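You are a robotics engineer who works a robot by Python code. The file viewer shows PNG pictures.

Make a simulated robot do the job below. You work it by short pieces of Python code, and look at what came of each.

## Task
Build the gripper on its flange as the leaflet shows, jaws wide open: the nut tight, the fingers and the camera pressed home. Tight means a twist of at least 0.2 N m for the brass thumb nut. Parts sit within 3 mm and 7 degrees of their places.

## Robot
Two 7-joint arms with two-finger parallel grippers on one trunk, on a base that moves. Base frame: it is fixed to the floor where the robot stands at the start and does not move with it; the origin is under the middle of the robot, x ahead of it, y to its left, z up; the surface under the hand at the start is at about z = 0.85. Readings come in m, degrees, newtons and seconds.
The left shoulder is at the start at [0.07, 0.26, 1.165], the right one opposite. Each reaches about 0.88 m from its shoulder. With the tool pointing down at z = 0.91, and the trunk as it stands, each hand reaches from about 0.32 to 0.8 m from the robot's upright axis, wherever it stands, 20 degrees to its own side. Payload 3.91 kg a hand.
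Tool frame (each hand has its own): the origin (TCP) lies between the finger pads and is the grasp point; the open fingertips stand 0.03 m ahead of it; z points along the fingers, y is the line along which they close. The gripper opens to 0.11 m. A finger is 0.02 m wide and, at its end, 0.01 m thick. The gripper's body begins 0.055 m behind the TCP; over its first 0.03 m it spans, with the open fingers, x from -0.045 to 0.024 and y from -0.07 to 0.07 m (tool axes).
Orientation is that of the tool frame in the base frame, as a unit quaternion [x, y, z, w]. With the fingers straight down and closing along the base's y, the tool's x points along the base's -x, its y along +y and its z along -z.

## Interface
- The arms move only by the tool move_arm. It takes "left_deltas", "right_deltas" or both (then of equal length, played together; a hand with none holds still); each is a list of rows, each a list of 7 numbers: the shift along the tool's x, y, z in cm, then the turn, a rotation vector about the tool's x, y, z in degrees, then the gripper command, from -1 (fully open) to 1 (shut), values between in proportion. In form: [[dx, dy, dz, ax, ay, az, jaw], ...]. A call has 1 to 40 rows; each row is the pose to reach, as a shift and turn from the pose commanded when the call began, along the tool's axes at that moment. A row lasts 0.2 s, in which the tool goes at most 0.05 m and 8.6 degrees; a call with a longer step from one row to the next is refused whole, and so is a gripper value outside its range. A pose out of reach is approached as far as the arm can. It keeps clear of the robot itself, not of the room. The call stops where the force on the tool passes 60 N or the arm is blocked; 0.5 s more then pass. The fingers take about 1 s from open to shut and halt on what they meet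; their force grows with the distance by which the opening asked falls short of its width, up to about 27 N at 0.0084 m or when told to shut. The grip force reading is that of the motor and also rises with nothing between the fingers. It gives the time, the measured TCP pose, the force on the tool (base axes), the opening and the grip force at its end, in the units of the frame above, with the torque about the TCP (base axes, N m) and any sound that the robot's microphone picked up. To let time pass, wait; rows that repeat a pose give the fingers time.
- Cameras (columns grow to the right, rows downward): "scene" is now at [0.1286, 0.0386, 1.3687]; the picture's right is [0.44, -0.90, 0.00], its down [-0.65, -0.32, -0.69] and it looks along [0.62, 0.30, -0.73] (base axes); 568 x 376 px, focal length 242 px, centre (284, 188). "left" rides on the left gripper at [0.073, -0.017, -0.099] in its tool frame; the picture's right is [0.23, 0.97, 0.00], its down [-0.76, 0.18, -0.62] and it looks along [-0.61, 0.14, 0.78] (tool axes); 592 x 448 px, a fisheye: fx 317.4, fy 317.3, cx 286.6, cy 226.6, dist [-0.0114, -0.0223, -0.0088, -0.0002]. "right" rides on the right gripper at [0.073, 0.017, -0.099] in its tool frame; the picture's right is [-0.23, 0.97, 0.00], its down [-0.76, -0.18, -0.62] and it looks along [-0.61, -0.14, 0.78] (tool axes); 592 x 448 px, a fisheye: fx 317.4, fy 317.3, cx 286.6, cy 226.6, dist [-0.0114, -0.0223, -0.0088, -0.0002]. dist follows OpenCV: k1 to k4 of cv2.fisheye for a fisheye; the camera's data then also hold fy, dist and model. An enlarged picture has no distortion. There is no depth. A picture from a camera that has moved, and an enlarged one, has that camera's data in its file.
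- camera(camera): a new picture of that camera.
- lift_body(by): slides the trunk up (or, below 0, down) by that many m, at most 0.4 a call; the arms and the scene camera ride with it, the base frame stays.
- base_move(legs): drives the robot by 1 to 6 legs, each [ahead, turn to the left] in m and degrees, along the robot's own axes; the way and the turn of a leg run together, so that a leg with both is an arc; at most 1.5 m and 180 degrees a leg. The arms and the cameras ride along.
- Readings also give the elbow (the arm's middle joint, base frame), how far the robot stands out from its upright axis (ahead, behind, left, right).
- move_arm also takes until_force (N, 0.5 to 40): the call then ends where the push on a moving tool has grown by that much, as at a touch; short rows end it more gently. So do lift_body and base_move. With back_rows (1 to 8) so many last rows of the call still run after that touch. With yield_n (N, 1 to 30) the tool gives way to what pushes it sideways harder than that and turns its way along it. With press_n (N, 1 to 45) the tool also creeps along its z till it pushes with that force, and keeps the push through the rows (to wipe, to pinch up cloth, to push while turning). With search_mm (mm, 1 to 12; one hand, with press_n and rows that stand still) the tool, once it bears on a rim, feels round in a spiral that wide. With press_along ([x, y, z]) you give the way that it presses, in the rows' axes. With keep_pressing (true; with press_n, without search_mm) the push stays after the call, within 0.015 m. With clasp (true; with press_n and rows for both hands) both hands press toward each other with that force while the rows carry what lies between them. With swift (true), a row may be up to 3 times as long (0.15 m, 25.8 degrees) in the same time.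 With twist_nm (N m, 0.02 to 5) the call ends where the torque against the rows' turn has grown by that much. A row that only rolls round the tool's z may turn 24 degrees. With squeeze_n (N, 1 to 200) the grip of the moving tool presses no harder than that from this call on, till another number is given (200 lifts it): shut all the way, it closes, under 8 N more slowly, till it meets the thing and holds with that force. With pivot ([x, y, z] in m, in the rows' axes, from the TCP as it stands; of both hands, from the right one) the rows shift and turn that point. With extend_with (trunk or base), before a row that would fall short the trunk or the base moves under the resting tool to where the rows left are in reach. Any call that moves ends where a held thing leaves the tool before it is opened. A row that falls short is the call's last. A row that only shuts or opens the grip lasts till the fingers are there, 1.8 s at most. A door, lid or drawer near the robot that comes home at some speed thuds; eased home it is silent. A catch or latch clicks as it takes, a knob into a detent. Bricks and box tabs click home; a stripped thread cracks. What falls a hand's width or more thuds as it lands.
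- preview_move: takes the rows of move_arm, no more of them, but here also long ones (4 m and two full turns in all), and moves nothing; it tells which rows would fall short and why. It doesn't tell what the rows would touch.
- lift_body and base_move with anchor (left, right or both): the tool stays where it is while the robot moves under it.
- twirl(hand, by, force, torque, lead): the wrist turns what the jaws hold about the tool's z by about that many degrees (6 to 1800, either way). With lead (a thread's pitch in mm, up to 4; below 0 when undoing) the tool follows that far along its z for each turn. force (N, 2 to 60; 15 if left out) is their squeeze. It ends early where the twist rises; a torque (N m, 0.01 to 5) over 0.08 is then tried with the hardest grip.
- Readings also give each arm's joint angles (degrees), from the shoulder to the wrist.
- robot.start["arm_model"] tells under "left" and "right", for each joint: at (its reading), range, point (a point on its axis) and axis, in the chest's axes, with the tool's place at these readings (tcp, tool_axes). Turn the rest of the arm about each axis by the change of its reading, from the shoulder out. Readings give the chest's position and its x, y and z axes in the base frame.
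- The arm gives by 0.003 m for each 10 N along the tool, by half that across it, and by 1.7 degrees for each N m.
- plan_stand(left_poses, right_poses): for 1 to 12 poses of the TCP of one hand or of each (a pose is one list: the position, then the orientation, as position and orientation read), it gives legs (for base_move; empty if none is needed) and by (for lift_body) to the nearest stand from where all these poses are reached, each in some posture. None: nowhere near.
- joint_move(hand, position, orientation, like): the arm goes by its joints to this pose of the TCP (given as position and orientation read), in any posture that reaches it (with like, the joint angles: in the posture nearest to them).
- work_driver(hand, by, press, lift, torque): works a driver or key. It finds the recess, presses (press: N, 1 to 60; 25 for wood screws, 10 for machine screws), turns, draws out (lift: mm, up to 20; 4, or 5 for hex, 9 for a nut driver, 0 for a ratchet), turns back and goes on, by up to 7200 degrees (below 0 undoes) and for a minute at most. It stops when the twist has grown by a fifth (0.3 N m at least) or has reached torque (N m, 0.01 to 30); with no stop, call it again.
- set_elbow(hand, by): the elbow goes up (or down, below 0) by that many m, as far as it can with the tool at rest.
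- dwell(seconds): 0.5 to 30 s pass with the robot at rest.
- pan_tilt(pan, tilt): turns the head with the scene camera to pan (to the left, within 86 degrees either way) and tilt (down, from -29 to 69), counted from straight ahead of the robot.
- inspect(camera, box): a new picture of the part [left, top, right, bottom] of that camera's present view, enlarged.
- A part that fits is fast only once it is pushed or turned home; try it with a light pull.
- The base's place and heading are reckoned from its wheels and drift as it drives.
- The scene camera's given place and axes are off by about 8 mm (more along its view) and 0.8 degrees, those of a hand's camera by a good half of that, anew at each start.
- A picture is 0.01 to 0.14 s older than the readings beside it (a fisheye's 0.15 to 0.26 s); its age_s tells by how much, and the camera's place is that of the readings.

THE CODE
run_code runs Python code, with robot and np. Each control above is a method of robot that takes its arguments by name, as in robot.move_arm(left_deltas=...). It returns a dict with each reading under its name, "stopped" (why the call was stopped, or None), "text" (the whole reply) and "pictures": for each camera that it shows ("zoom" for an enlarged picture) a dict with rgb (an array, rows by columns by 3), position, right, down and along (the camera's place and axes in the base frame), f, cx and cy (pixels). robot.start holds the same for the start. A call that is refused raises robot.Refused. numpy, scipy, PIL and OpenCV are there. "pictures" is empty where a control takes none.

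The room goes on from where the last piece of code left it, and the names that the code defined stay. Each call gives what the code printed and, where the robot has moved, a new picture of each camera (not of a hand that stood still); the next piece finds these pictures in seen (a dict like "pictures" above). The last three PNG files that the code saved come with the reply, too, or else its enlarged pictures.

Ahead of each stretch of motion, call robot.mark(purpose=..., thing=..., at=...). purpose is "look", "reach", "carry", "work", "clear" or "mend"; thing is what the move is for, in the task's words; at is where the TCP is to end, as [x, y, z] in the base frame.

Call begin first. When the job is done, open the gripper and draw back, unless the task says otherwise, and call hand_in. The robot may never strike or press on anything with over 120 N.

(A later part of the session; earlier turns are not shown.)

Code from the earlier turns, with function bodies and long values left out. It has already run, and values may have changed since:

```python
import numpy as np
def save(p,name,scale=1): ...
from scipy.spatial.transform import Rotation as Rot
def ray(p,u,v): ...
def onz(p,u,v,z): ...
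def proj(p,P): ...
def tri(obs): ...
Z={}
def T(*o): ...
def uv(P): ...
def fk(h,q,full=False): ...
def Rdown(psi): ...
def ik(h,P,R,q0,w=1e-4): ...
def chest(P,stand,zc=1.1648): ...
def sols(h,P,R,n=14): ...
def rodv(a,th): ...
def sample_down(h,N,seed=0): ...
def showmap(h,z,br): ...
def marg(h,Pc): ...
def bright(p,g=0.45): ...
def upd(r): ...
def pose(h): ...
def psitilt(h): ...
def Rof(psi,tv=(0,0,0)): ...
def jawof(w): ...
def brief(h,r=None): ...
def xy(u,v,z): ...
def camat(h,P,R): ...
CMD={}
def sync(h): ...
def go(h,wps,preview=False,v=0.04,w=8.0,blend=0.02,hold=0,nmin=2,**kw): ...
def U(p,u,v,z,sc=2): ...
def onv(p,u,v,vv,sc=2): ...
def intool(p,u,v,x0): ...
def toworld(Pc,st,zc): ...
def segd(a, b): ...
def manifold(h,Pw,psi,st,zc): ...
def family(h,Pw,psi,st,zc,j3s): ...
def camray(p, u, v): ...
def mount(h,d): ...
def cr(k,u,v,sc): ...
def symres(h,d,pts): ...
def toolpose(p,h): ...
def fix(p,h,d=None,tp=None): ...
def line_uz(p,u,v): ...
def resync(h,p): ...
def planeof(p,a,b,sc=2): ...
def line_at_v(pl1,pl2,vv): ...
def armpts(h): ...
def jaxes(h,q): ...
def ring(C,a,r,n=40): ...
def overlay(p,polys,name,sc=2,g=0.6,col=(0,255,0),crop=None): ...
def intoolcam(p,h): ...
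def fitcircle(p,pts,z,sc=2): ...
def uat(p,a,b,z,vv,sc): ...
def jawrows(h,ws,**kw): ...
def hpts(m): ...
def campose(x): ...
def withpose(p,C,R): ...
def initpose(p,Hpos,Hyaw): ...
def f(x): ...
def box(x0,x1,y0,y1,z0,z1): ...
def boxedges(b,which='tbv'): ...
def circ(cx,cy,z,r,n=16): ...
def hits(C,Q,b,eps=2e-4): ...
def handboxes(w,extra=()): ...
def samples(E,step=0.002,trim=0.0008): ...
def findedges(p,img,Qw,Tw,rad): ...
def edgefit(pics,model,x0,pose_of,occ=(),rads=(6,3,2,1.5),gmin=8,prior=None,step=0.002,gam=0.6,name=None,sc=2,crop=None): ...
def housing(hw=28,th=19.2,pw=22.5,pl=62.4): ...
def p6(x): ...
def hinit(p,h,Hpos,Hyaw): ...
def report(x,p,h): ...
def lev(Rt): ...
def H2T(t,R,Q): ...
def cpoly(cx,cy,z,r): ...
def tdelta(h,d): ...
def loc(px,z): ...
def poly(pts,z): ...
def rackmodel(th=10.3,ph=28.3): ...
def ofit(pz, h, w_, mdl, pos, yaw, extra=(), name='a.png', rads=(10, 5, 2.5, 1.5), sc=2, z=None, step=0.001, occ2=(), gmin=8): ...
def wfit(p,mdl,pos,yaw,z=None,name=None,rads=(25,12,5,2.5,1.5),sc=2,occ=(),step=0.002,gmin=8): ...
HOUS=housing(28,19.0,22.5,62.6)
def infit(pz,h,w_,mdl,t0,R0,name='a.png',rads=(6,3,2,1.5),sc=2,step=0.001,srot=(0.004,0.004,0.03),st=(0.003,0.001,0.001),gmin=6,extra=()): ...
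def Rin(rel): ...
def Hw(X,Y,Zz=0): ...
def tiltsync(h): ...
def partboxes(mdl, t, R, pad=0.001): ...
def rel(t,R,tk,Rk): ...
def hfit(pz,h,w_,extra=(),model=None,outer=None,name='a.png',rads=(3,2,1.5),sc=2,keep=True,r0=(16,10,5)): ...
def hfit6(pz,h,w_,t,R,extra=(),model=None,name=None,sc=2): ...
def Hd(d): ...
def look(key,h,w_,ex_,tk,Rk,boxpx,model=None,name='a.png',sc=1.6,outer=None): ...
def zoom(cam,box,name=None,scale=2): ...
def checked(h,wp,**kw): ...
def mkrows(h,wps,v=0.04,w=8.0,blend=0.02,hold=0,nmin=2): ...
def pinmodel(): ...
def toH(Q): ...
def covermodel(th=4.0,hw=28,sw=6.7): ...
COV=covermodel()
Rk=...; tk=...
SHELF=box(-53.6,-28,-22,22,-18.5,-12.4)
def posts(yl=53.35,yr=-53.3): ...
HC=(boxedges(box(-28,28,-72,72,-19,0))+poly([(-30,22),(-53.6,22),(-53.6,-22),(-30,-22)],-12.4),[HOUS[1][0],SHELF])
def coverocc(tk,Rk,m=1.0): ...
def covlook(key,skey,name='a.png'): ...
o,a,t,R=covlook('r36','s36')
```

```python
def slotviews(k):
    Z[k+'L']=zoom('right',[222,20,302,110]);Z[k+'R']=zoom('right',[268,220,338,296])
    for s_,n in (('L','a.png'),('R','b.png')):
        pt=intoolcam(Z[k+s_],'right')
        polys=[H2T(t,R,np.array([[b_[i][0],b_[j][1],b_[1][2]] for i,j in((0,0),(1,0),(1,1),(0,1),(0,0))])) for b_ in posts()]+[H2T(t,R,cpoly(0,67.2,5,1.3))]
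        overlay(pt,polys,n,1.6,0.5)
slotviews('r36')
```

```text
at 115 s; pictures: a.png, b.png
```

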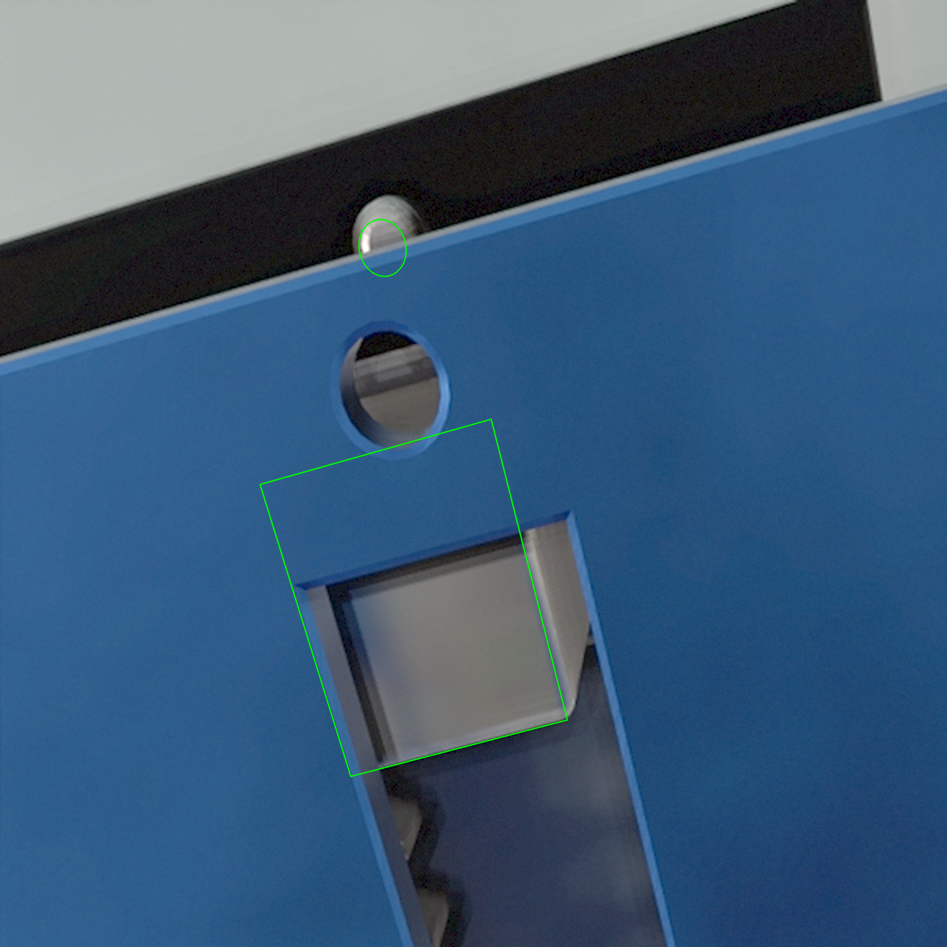

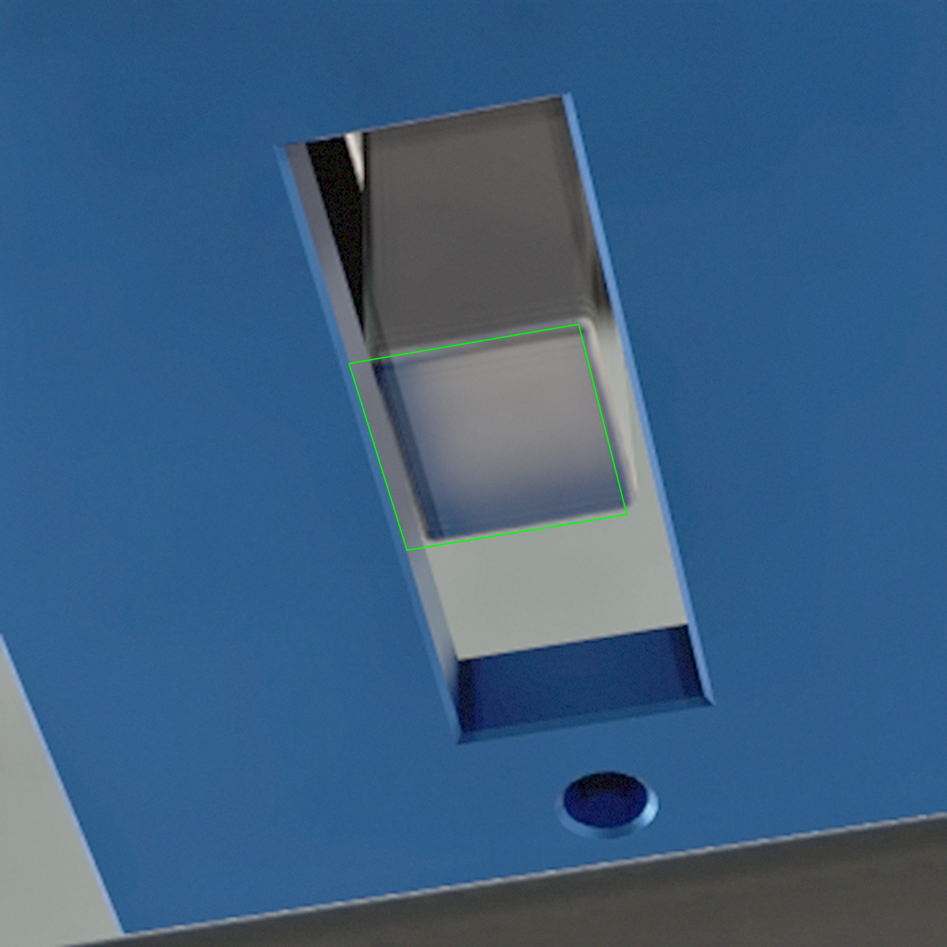

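```python
def inH(pz,t,R,h='right'):
    pt=intoolcam(pz,h);return withpose(pt,R.T@(pt['position']-t),R.T@np.array([pt['right'],pt['down'],pt['along']]).T)
pL=inH(Z['r36L'],t,R);pR=inH(Z['r36R'],t,R);f_=lambda p,u,v,z:(onz(p,u/1.6,v/1.6,z/1000)*1000).round(2)[:2]
for zc in (36.9,38.0):
    print('cover top',zc)
    print(' L slot end',f_(pL,450,556,zc-0.5),'far wall',f_(pL,590,640,zc-0.5),'near wall',f_(pL,335,690,zc-0.5),'hole',f_(pL,391,390,zc))
    print(' R slot end',f_(pR,580,714,zc-0.5),'bottom',f_(pR,572,643,zc-4),'far wall',f_(pR,640,420,zc-0.5),'near wall',f_(pR,385,450,zc-0.5),'hole',f_(pR,607,805,zc))
for zp in (27.2,26.5):
    print('post L inner',f_(pL,480,744,zp),'far',f_(pL,554,620,zp),'| post R outer',f_(pR,530,524,zp),'inner',f_(pR,480,333,zp),'far',f_(pR,617,420,zp))
```

```text
cover top 36.9
 L slot end [ 3.48 56.38] far wall [ 8.99 51.36] near wall [-3.71 52.12] hole [ 2.94 63.47]
 R slot end [  2.   -65.43] bottom [  2.08 -63.76] far wall [  8.74 -45.24] near wall [ -3.8  -44.41] hole [  2.16 -72.29]
cover top 38.0
 L slot end [ 3.64 56.53] far wall [ 9.09 51.56] near wall [-3.49 52.31] hole [ 3.1  63.56]
 R slot end [  2.17 -64.21] bottom [  2.24 -62.59] far wall [  8.84 -44.19] near wall [ -3.59 -43.37] hole [  2.33 -71.  ]
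post L inner [ 1.13 46.21] far [ 6.55 51.02] | post R outer [  0.77 -60.23] inner [  0.93 -46.11] far [  6.67 -53.73]
post L inner [ 1.02 46.06] far [ 6.48 50.89] | post R outer [  0.67 -60.93] inner [  0.82 -46.73] far [  6.6 -54.4]
at 115 s; pictures: none, as the robot has not moved
```

```python
COV=covermodel(5.0,28,6.55)
r=go('right',[dict(dp=Hd([-2.1,3.4,-1.5]),v=0.002),dict(dp=Hd([0,0,-2.0]),v=0.001)],blend=0)
tk=np.array([-0.00105,0.0001,0.02455]);Rk=Rin(90)
def covlook(key):
    global t,R
    Z[key]=zoom('right',[130,0,440,300]);t,R,P,Rt=hfit(Z[key],'right',0.056,coverocc(tk,Rk),model=HC,name=None,r0=(16,10,5));rel(t,R,tk,Rk);slotviews(key)
covlook('r37')
```

```text
cmd [  0.4241   0.4242   0.9772 -68.3      0.       0.       0.    ] read-cmd mm [2.6 0.  0.8]
right p [0.4267 0.4242 0.978 ] psi -68.14 tilt [-0.03  0.16] F [-0.3, -0.3, -1.4] T [0.01, 0.01, 0.02] w 0.0554 gf 27.0 q [81, -4, -113, 92, -68, -9, -80] t 116.4
   > right joints allow a turn about the tool's z of: [250.0, -110.0]
tool in housing mm [ 0.85  0.65 59.8 ] | housing [0.4251 0.4231 0.9164] yaw 22.00 sd [0.04 0.17 0.41 1.78] e 0.31 n 84
part in housing mm [ 0.87 -0.42 35.25] rpy [-0.07  0.19 -0.25]
at 116 s; pictures: scene, right, a.png, b.png
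```

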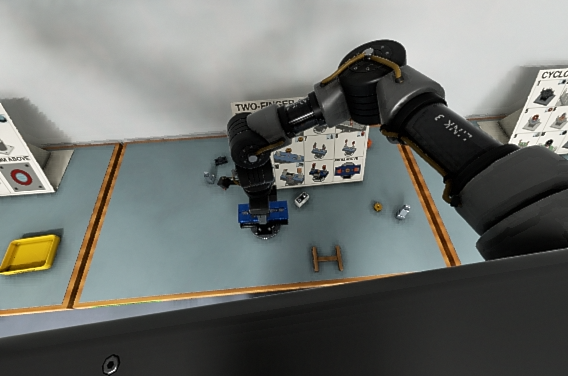

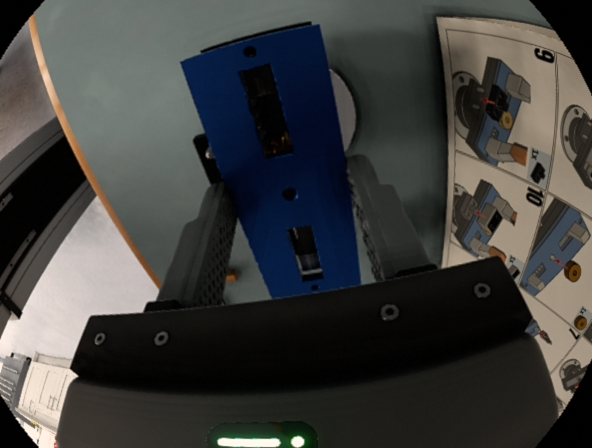

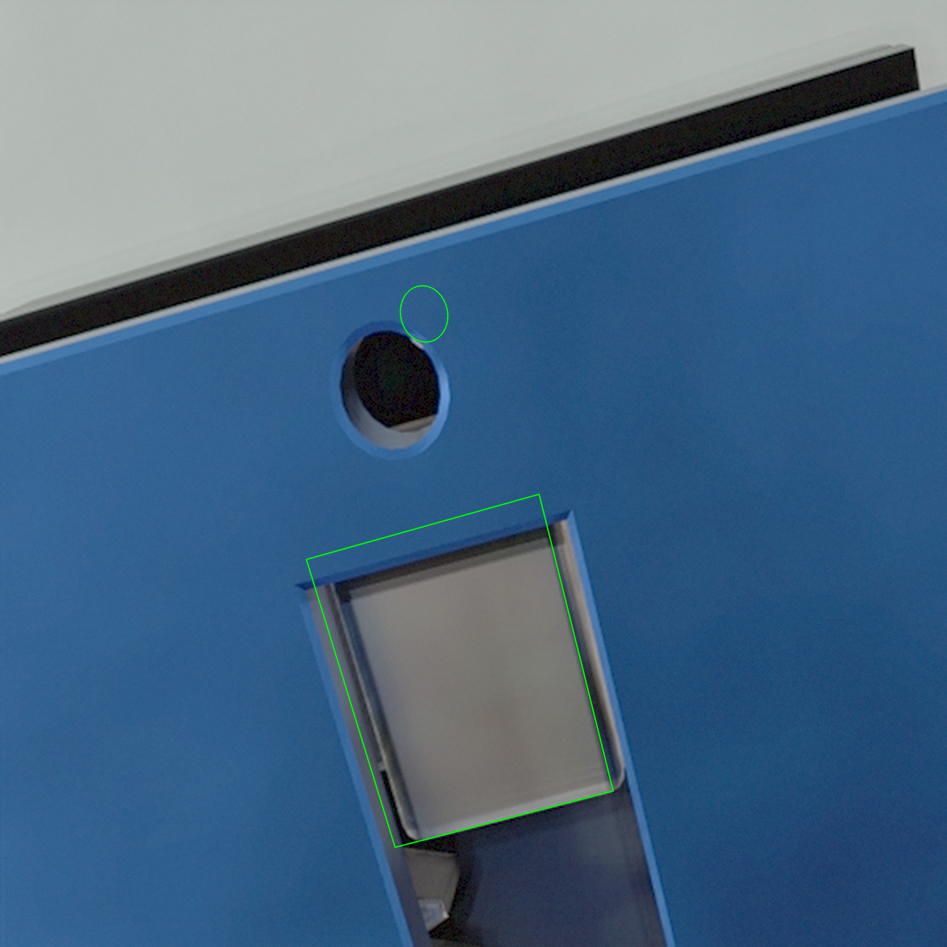

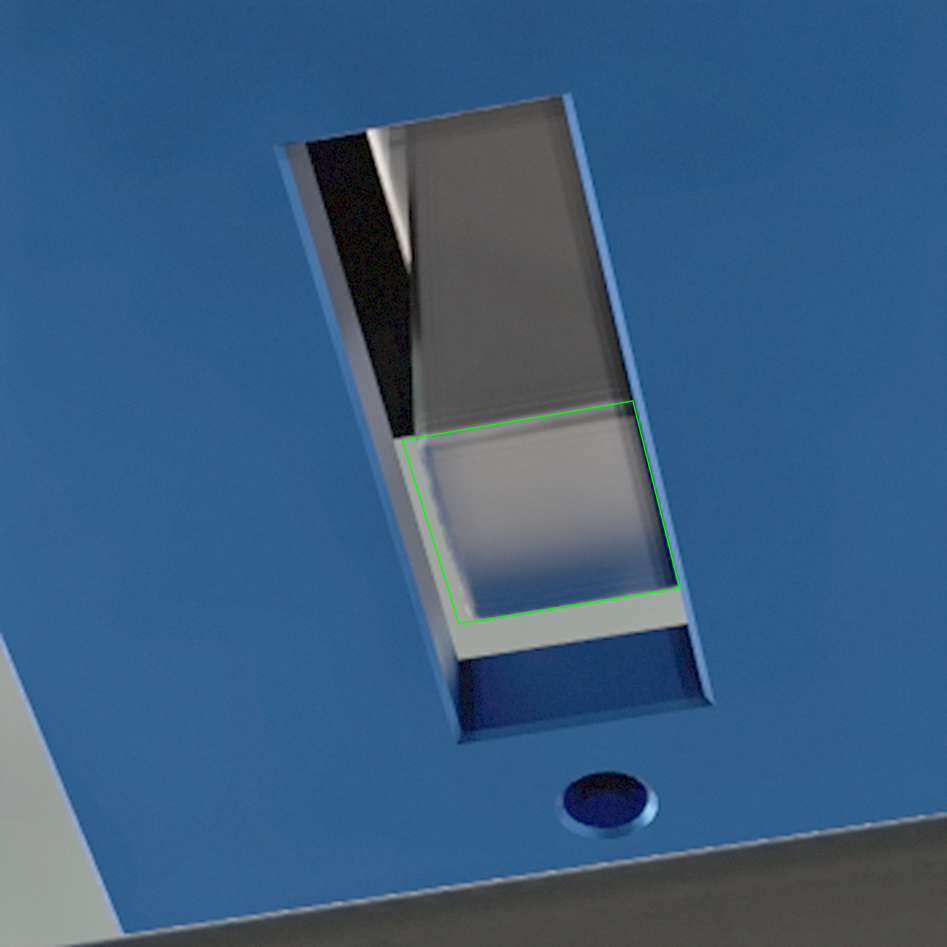

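```python
pL=inH(Z['r37L'],t,R);pR=inH(Z['r37R'],t,R);zc=35.25
print(' L slot end',f_(pL,450,556,zc-0.5),'far wall',f_(pL,590,640,zc-0.5),'near wall',f_(pL,335,690,zc-0.5),'hole',f_(pL,391,390,zc))
print(' R slot end',f_(pR,580,714,zc-0.5),'far wall',f_(pR,640,420,zc-0.5),'near wall',f_(pR,385,450,zc-0.5),'hole',f_(pR,607,805,zc))
zp=27.2
print('post L inner',f_(pL,515,815,zp),'near',f_(pL,394,800,zp),'far',f_(pL,624,772,zp),'| post R outer',f_(pR,570,604,zp),'inner',f_(pR,520,415,zp),'near',f_(pR,441,530,zp))
```

```text
L slot end [ 1.96 59.84] far wall [ 7.39 54.86] near wall [-5.18 55.65] hole [ 1.44 66.86]
 R slot end [  0.09 -60.88] far wall [  6.83 -40.87] near wall [ -5.59 -40.  ] hole [  0.23 -67.68]
post L inner [ 0.6  46.32] near [-5.39 48.53] far [ 6.75 47.02] | post R outer [  0.04 -60.59] inner [  0.17 -46.32] near [ -5.51 -53.52]
at 116 s; pictures: none, as the robot has not moved
```

```python
robot.mark(purpose='work',thing='cover down over the posts and pins',at=Hw(0,0,29.5).round(3).tolist())
r=go('right',[dict(dp=Hd([-0.3,0.35,-1.0]),psi=CMD['right'][3]+0.18,v=0.001),dict(dp=Hd([0,0,-5.0]),v=0.001),dict(dp=Hd([0,0,-18]),v=0.003),dict(dp=Hd([0,0,-7.5]),v=0.0015)],blend=0,until_force=6)
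Z['r38']=zoom('right',[130,0,440,300]);save(bright(Z['r38'],0.5),'a.png',2)
Z['s38']=zoom('scene',[228,185,304,240]);save(bright(Z['s38'],0.6),'b.png',1.6)
```

```text
[synced] stopped: stopped in row 18 (right hand): the force on the tool changed by as much as was asked; the commanded pose now lies on the row's line, as far along as the tool got
right p [0.427  0.4243 0.951 ] psi -68.14 tilt [-0.03  0.16] F [0.3, 0.2, 0.6] T [-0.14, 0.0, 0.02] w 0.0554 gf 27.3 q [78, -5, -115, 88, -66, -11, -83] t 120.5
   > right joints allow a turn about the tool's z of: [260.0, -100.0]
   > stopped in row 18 (right hand): the force on the tool changed by as much as was asked; the commanded pose now lies on the row's line, as far along as the tool got
at 120 s; pictures: scene, right, a.png, b.png
```

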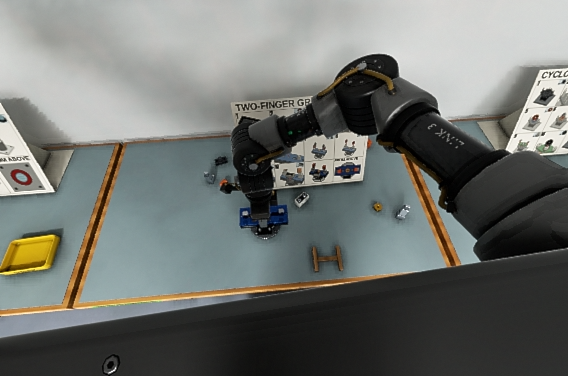

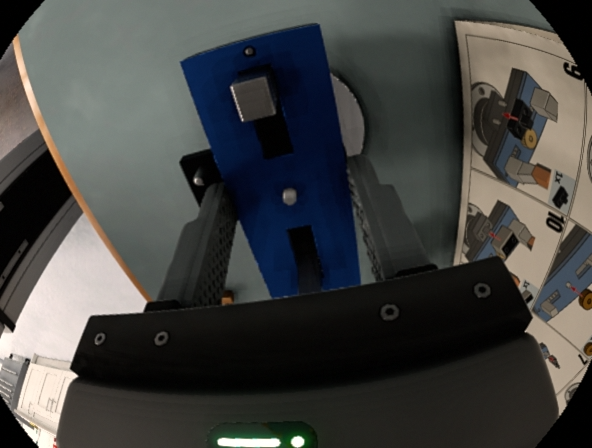

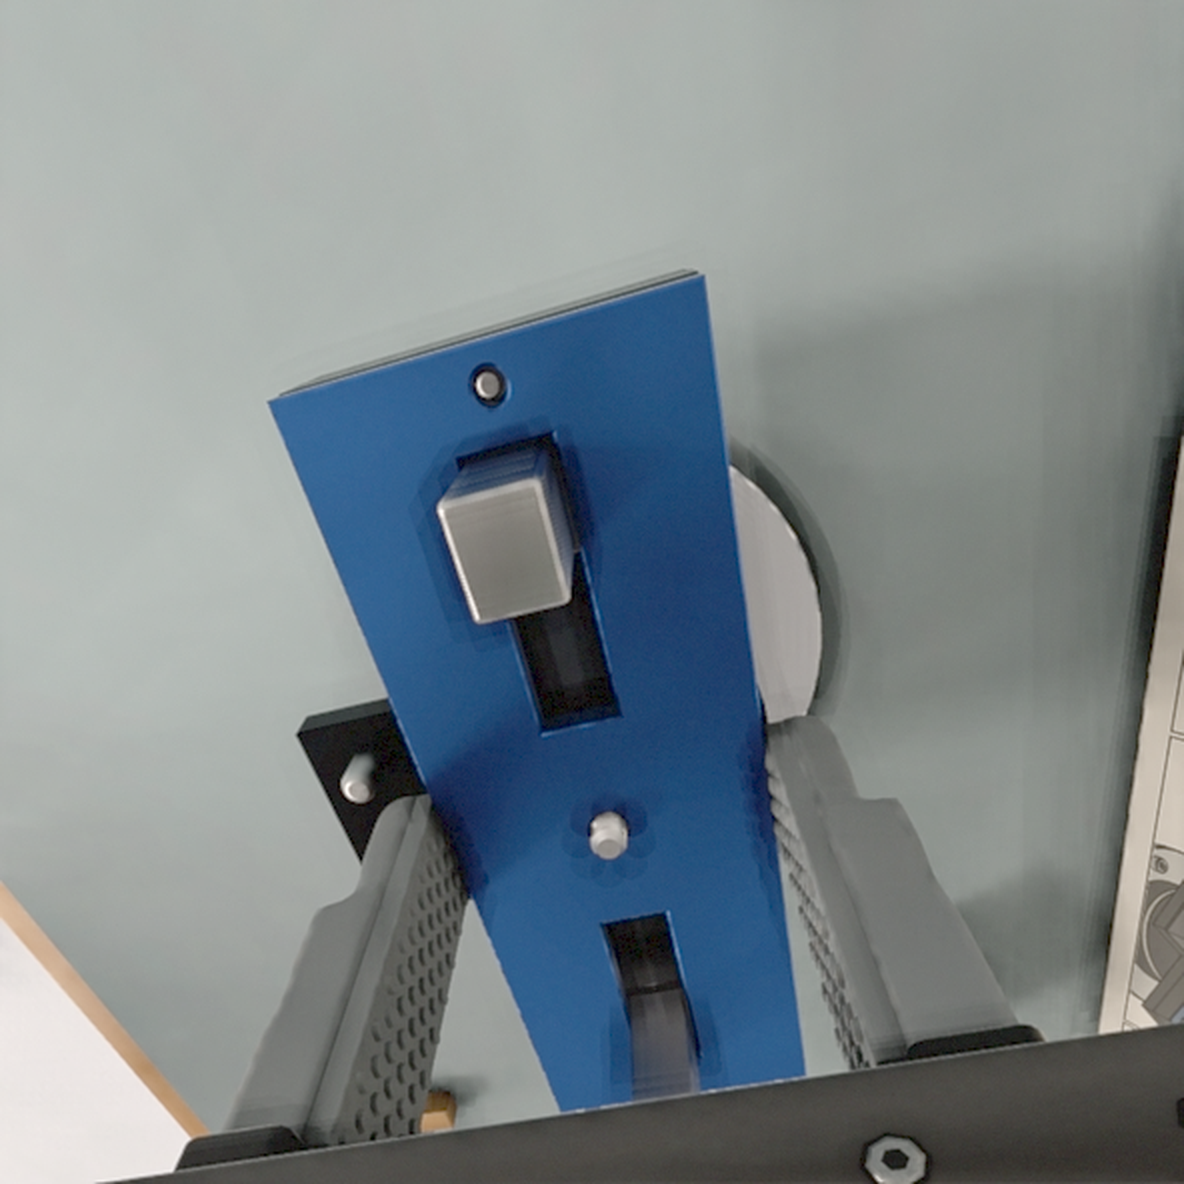

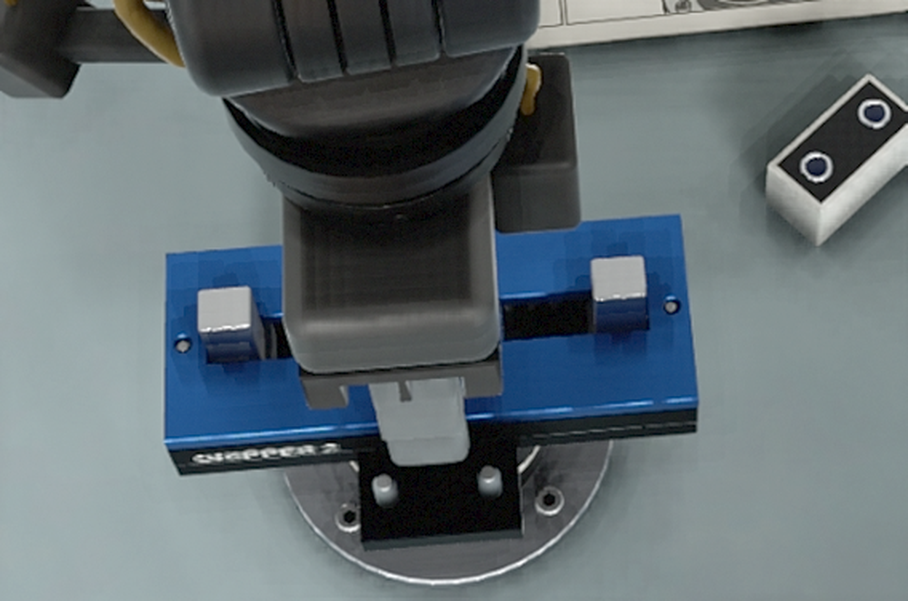

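```python
CMD['right'][4:7]=0
robot.mark(purpose='clear',thing='cover',at=(CMD['right'][:3]).round(3).tolist())
r=jawrows('right',[0.064,0.064])
Z['r39']=zoom('right',[130,0,440,300])
tc,Rc=infit(Z['r39'],'right',0.064,COV,tk+[0,0,0.002],Rin(90),name='a.png',rads=(8,4,2.5,1.5),st=(0.003,0.002,0.003),step=0.002,srot=(0.0003,0.01,0.01),sc=1.5,extra=[box(40,68,-10,8,-5,30),box(-70,-40,-8,8,-5,30)])
Z['s39']=zoom('scene',[236,212,296,242]);save(bright(Z['s39'],0.5),'b.png',2)
Z['l39']=zoom('left',[25,30,105,100]);save(bright(Z['l39'],0.5),'c.png',1.6)
```

```text
right p [0.4248 0.4223 0.9489] psi -68.14 tilt [-0.03  0.16] F [-1.2, -0.1, -0.4] T [-0.02, -0.01, 0.01] w 0.0641 gf 0.0 q [78, -5, -115, 88, -66, -11, -83] t 121.2
   > right joints allow a turn about the tool's z of: [260.0, -100.0]
in tool mm [-0.38 -0.16 25.49] rot deg [-0.   -0.25  0.14] sd [0.03 0.03 0.1  0.15 2.34 0.64] e 0.31 n 236
at 121 s; pictures: scene, right, a.png, b.png, c.png
```

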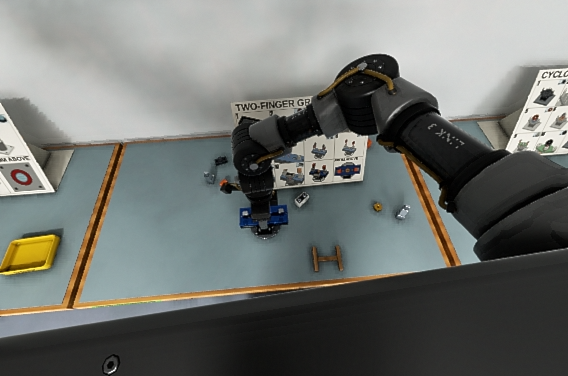

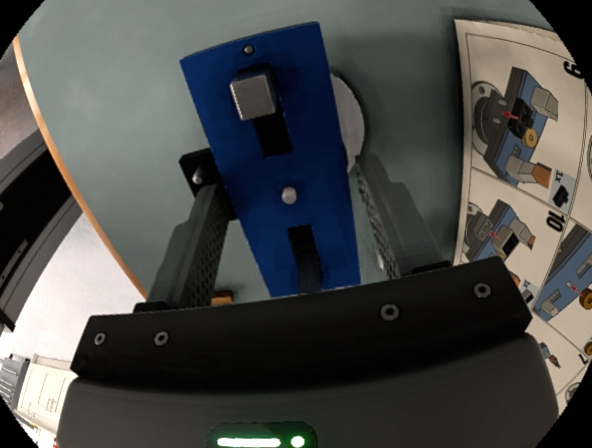

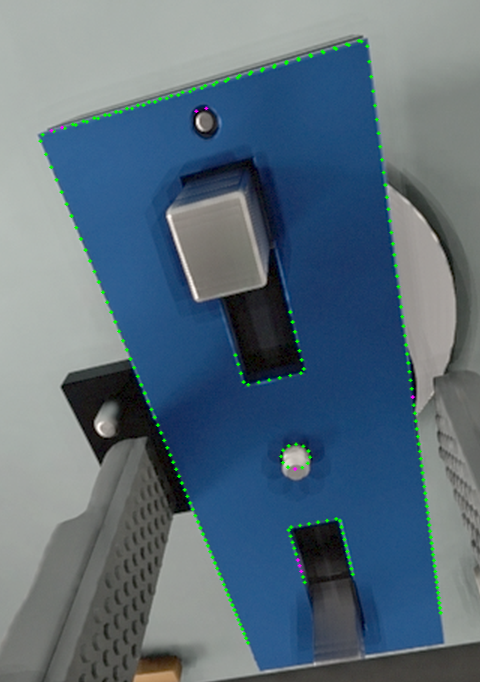

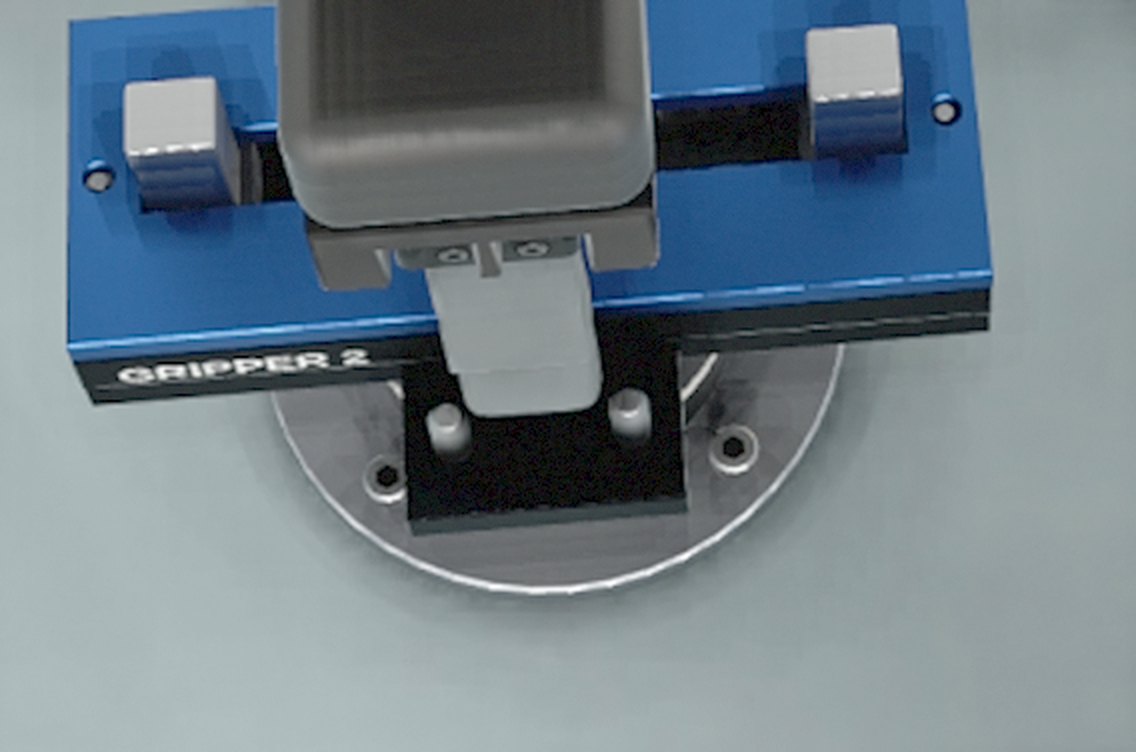

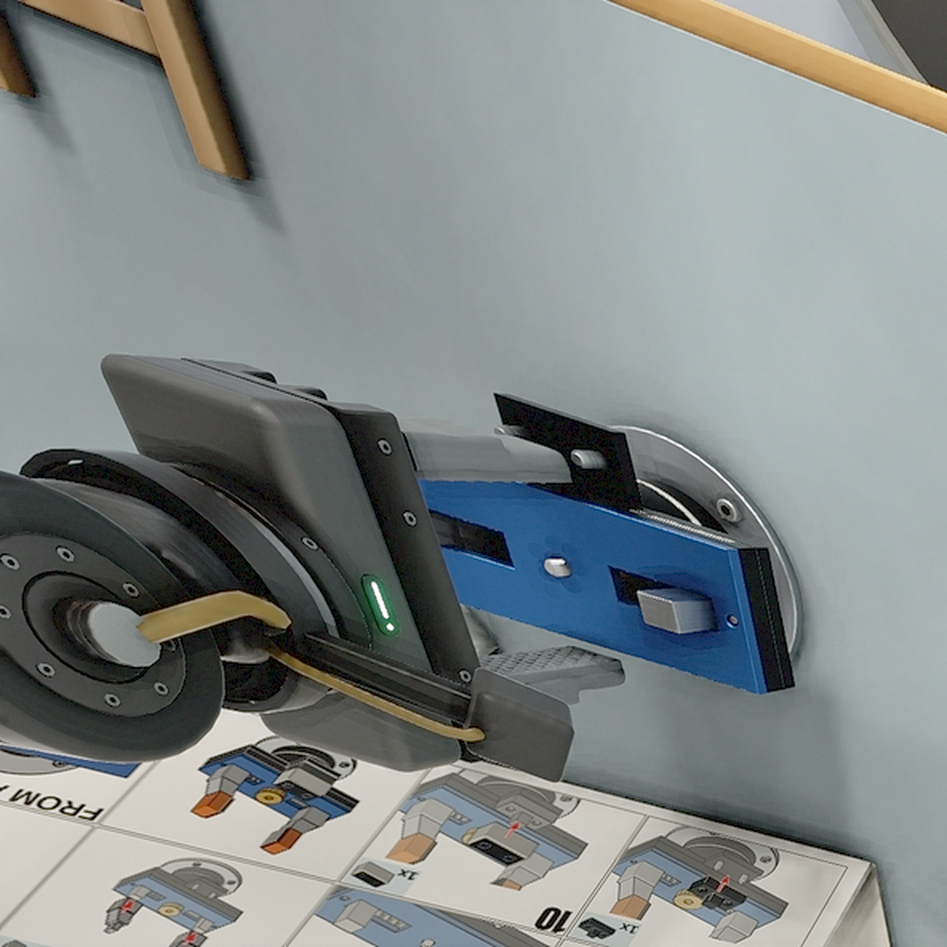

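```python
Pn=np.array([0.593,0.0822,0.858])
robot.mark(purpose='reach',thing='brass thumb nut',at=[0.593,0.082,0.881])
r=checked('right',[dict(z=0.997,v=0.025),dict(p=np.r_[Pn[:2]+[-0.02,0.04],0.975],jaw=jawof(0.042)),dict(p=np.r_[Pn[:2],0.93],v=0.025),dict(z=0.92,v=0.008)])
Z['r40']=zoom('right',[240,100,340,200]);save(bright(Z['r40'],0.6),'a.png',1.6)
Z['s40']=zoom('scene',[230,190,315,246]);save(bright(Z['s40'],0.6),'b.png',1.6)
```

```text
cmd [  0.593    0.0822   0.92   -68.1432   0.       0.       0.    ] read-cmd mm [-0.4 -0.4 -0.1]
right p [0.5926 0.0818 0.9199] psi -68.14 tilt [0.13 0.19] F [-0.1, -0.1, -0.1] T [0.01, -0.02, -0.02] w 0.0419 gf 0.0 q [79, 48, -123, 102, -50, -15, -126] t 124.8
   > right joints allow a turn about the tool's z of: [310.0, -50.0]
at 125 s; pictures: scene, right, a.png, b.png
```

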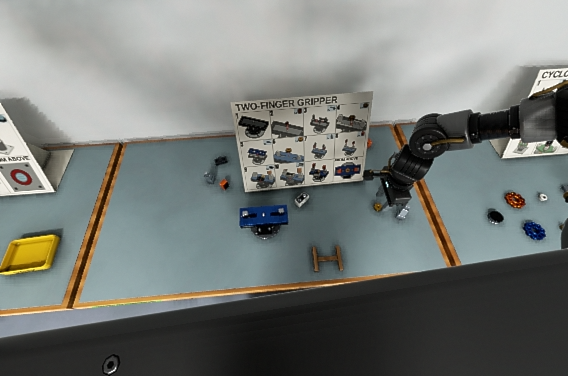

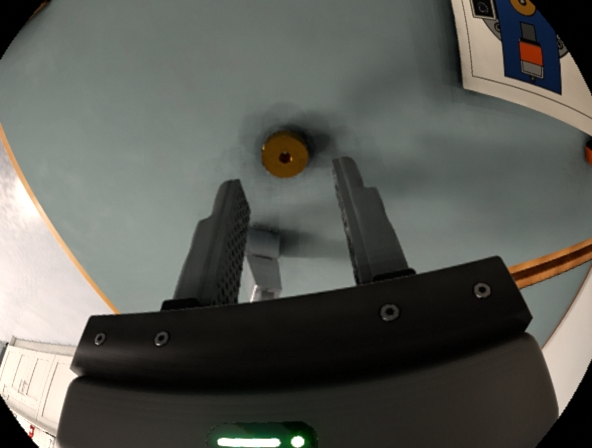

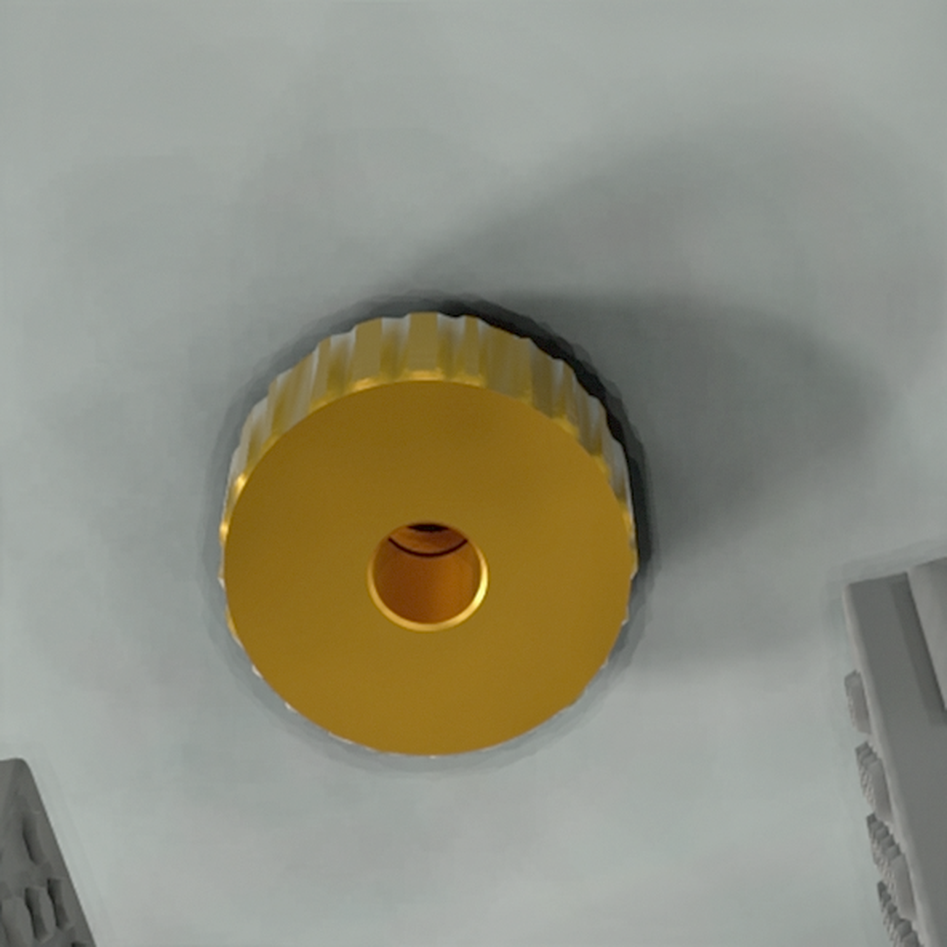

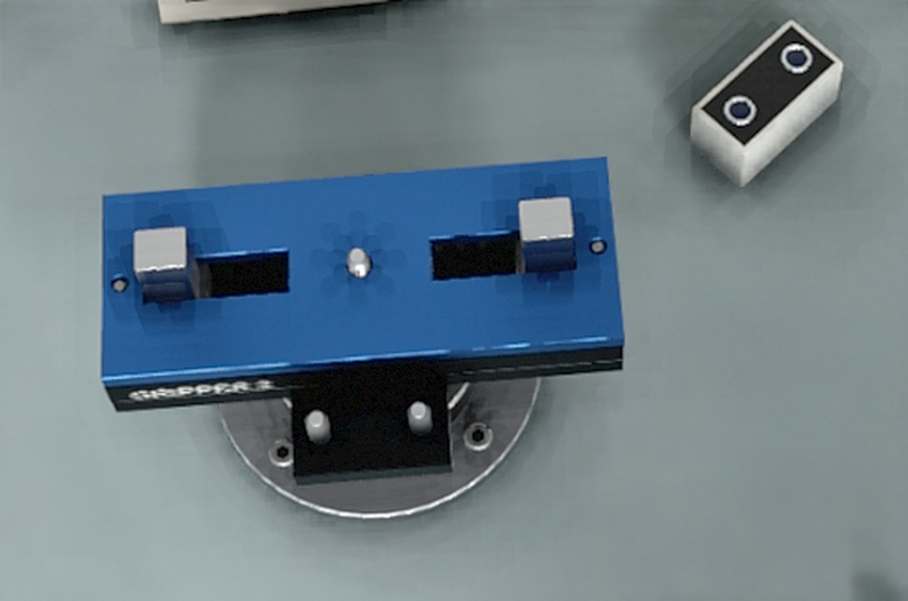

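```python
def stack(zl,zr):
    E=[]
    for e in boxedges(box(-28,28,-72,72,-5,0),'tb')+boxedges(box(-6.55,6.55,19.9,60.6,-1,0),'t')+boxedges(box(-6.55,6.55,-60.6,-19.9,-1,0),'t'):
        e=e.copy();e[:,2]+=(zl+zr)/2+(zl-zr)*e[:,1]/0.144;E.append(e)
    E+=boxedges(box(-28,28,-72,72,-19,0),'bv')+poly([(-30,22),(-53.6,22),(-53.6,-22),(-30,-22)],-12.4)
    return E,[box(-28,28,-72,72,-19,4),SHELF]+posts()
Z['l40']=zoom('left',[25,30,105,100])
for k,p0,y0 in (('l40',[0.4249,0.4324,0.918],22.3),('s40',[0.4262,0.4228,0.918],22.6)):
    x,sd,e,n=edgefit([Z[k]],lambda x:stack(x[4],x[5]),np.r_[p0,np.radians(y0),0.005,0.005],lambda x:(x[:3],Rot.from_euler('z',x[3]).as_matrix()),rads=(8,4,2.5,1.5),prior=lambda x:np.array([(x[2]-0.918)/0.0001]),name='a.png' if k=='l40' else 'b.png',sc=2)
    print(k,x[:3],'cover top L,R',x[4:]*1000,sd[4:]*1000,e)
pt=intoolcam(Z['r40'],'right');rim=[(224,570),(280,432),(428,380),(575,432),(632,570),(575,706),(428,754),(285,704)]
for z in (0.059,0.061,0.063): cc,r_,e=fitcircle(pt,rim,z,1.6);print(z,cc*1000,2000*r_,'hole',2000*fitcircle(pt,[(373,577),(428,523),(483,577),(428,625)],z,1.6)[1])
print(toolpose(Z['r40'],'right')[0],onz(pt,428/1.6,372/1.6,0.062)*1000,[onz(pt,428/1.6,313/1.6,z)*1000 for z in (0.070,0.072)])
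```

```text
l40 [0.4275 0.4316 0.9106] cover top L,R [6.2507 5.7027] [0.1322 0.1926] 0.2810590512839079
s40 [0.4276 0.423  0.9161] cover top L,R [5.3381 4.8609] [0.1871 0.2049] 0.21019287028137962
0.059 [ 1.5666 -2.042 ] 25.732746047552702 hole 6.910418760884084
0.061 [ 0.6144 -2.2908] 26.05793282094209 hole 6.997746276395529
0.063 [-0.3378 -2.5395] 26.38311959433157 hole 7.085073791907167
[0.5926 0.0827 0.9198] [13.2384  0.7192 62.    ] [array([13.8117,  0.7853, 70.    ]), array([13.0661,  0.5861, 72.    ])]
at 125 s; pictures: a.png, b.png
```

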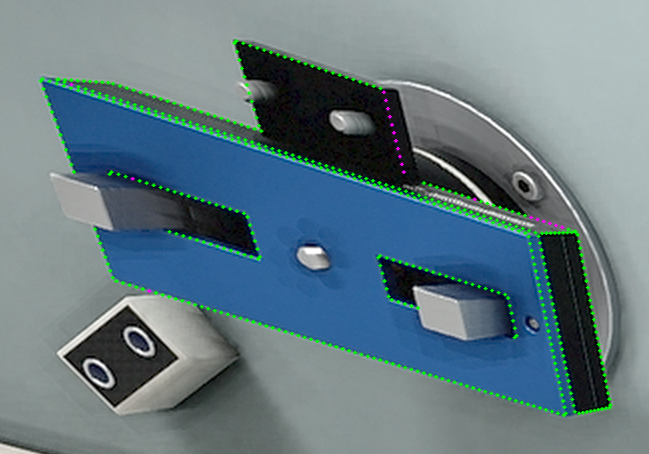

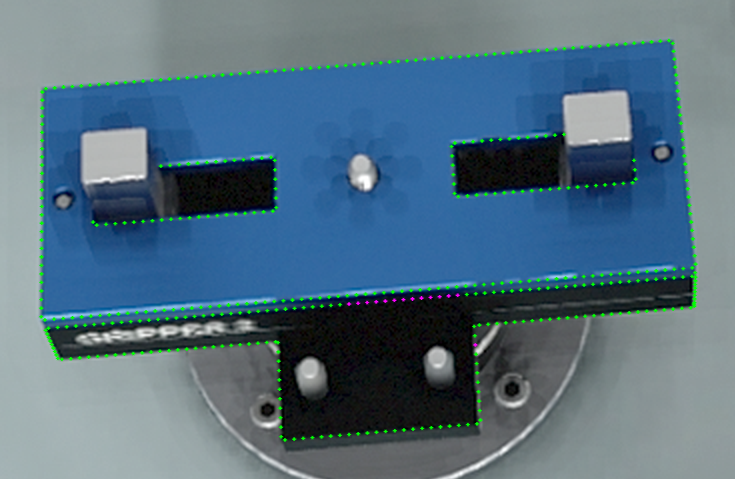

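```python
import inspect as _ins
s=robot.camera(camera='scene')['pictures']['scene']; save(s,'s.png',2)
r_=robot.camera(camera='right')['pictures']['right']; save(r_,'r.png',2)
l_=robot.camera(camera='left')['pictures']['left']; save(l_,'l.png',2)
```

```text
at 125 s; pictures: s.png, r.png, l.png
```

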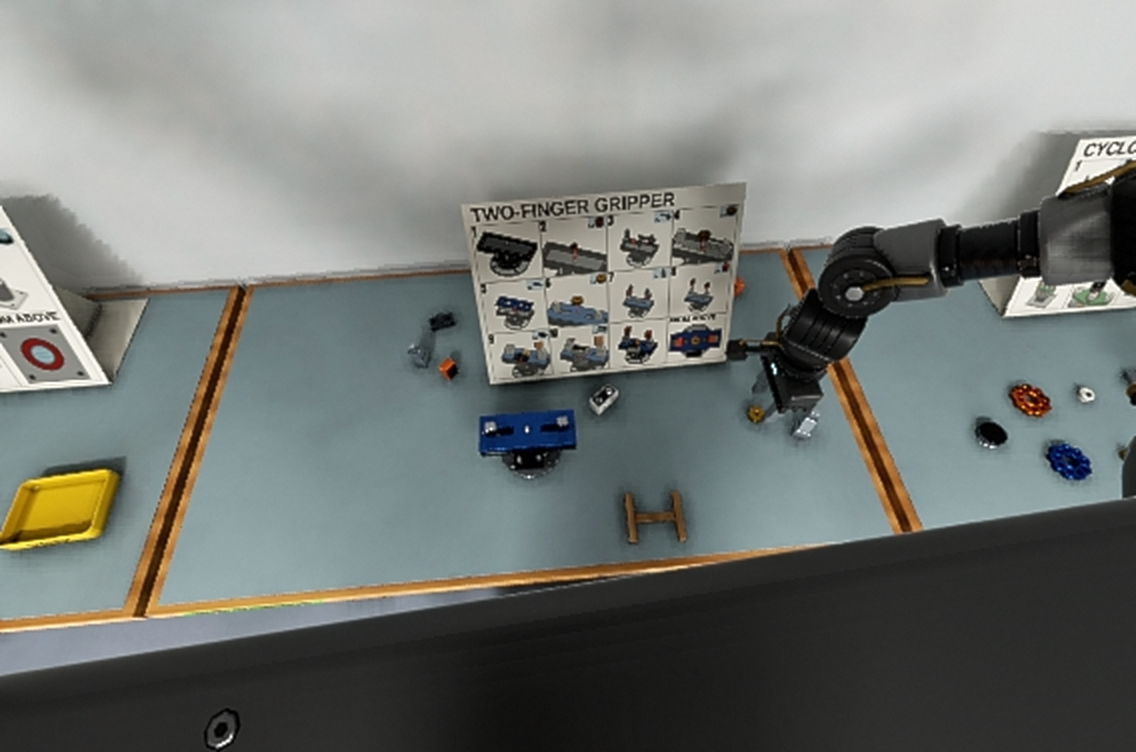

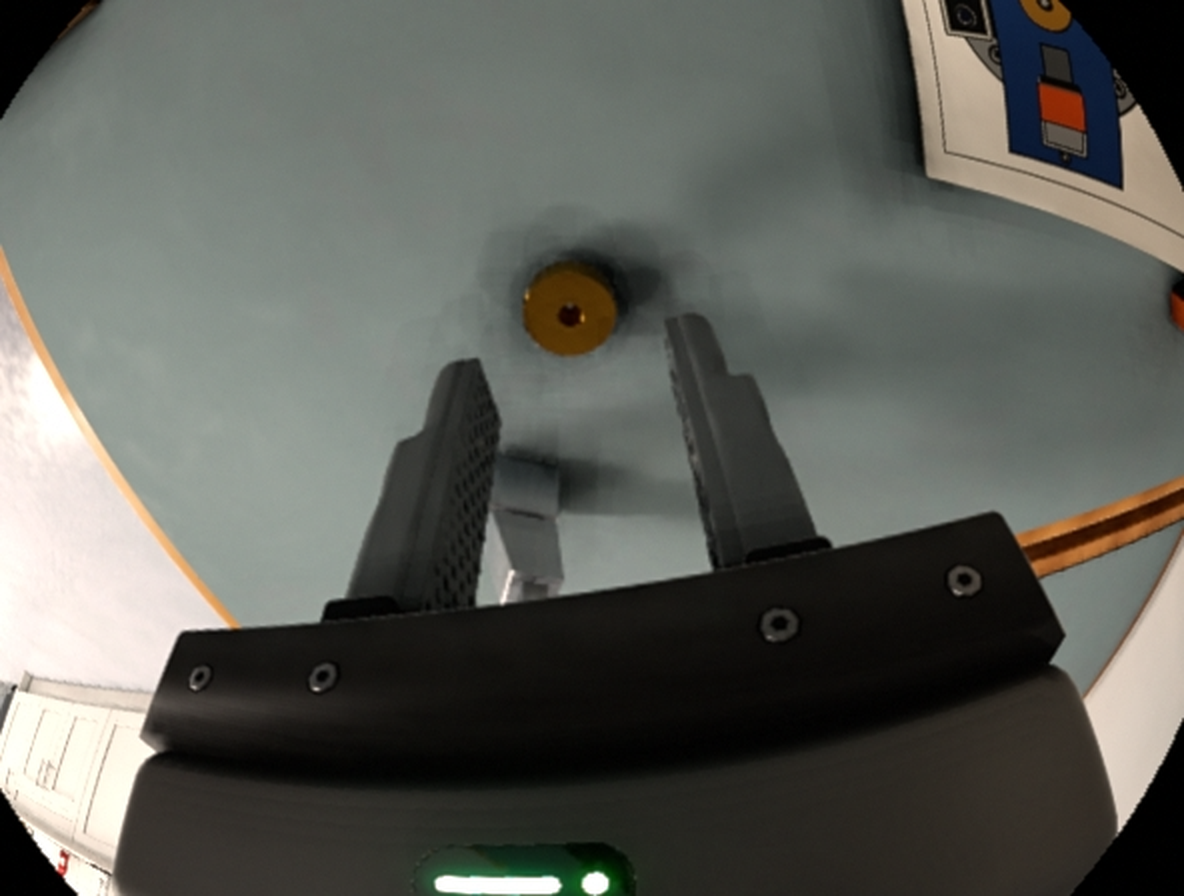

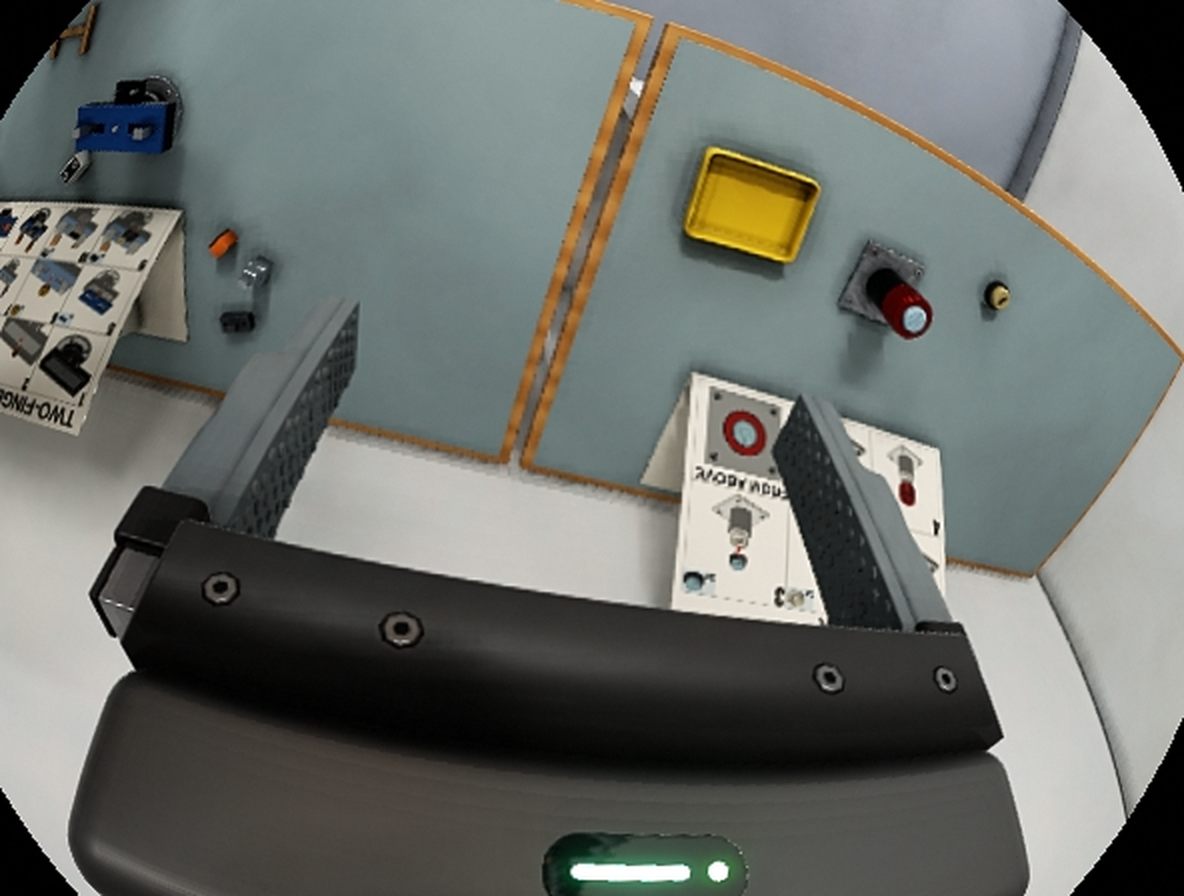

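```python
src=_ins.getsource(edgefit);print(src[:2600])
zoom('scene',[232,135,322,195],'a.png',2)
zoom('scene',[282,130,372,190],'b.png',2)
```

```text
at 125 s; pictures: a.png, b.png
```

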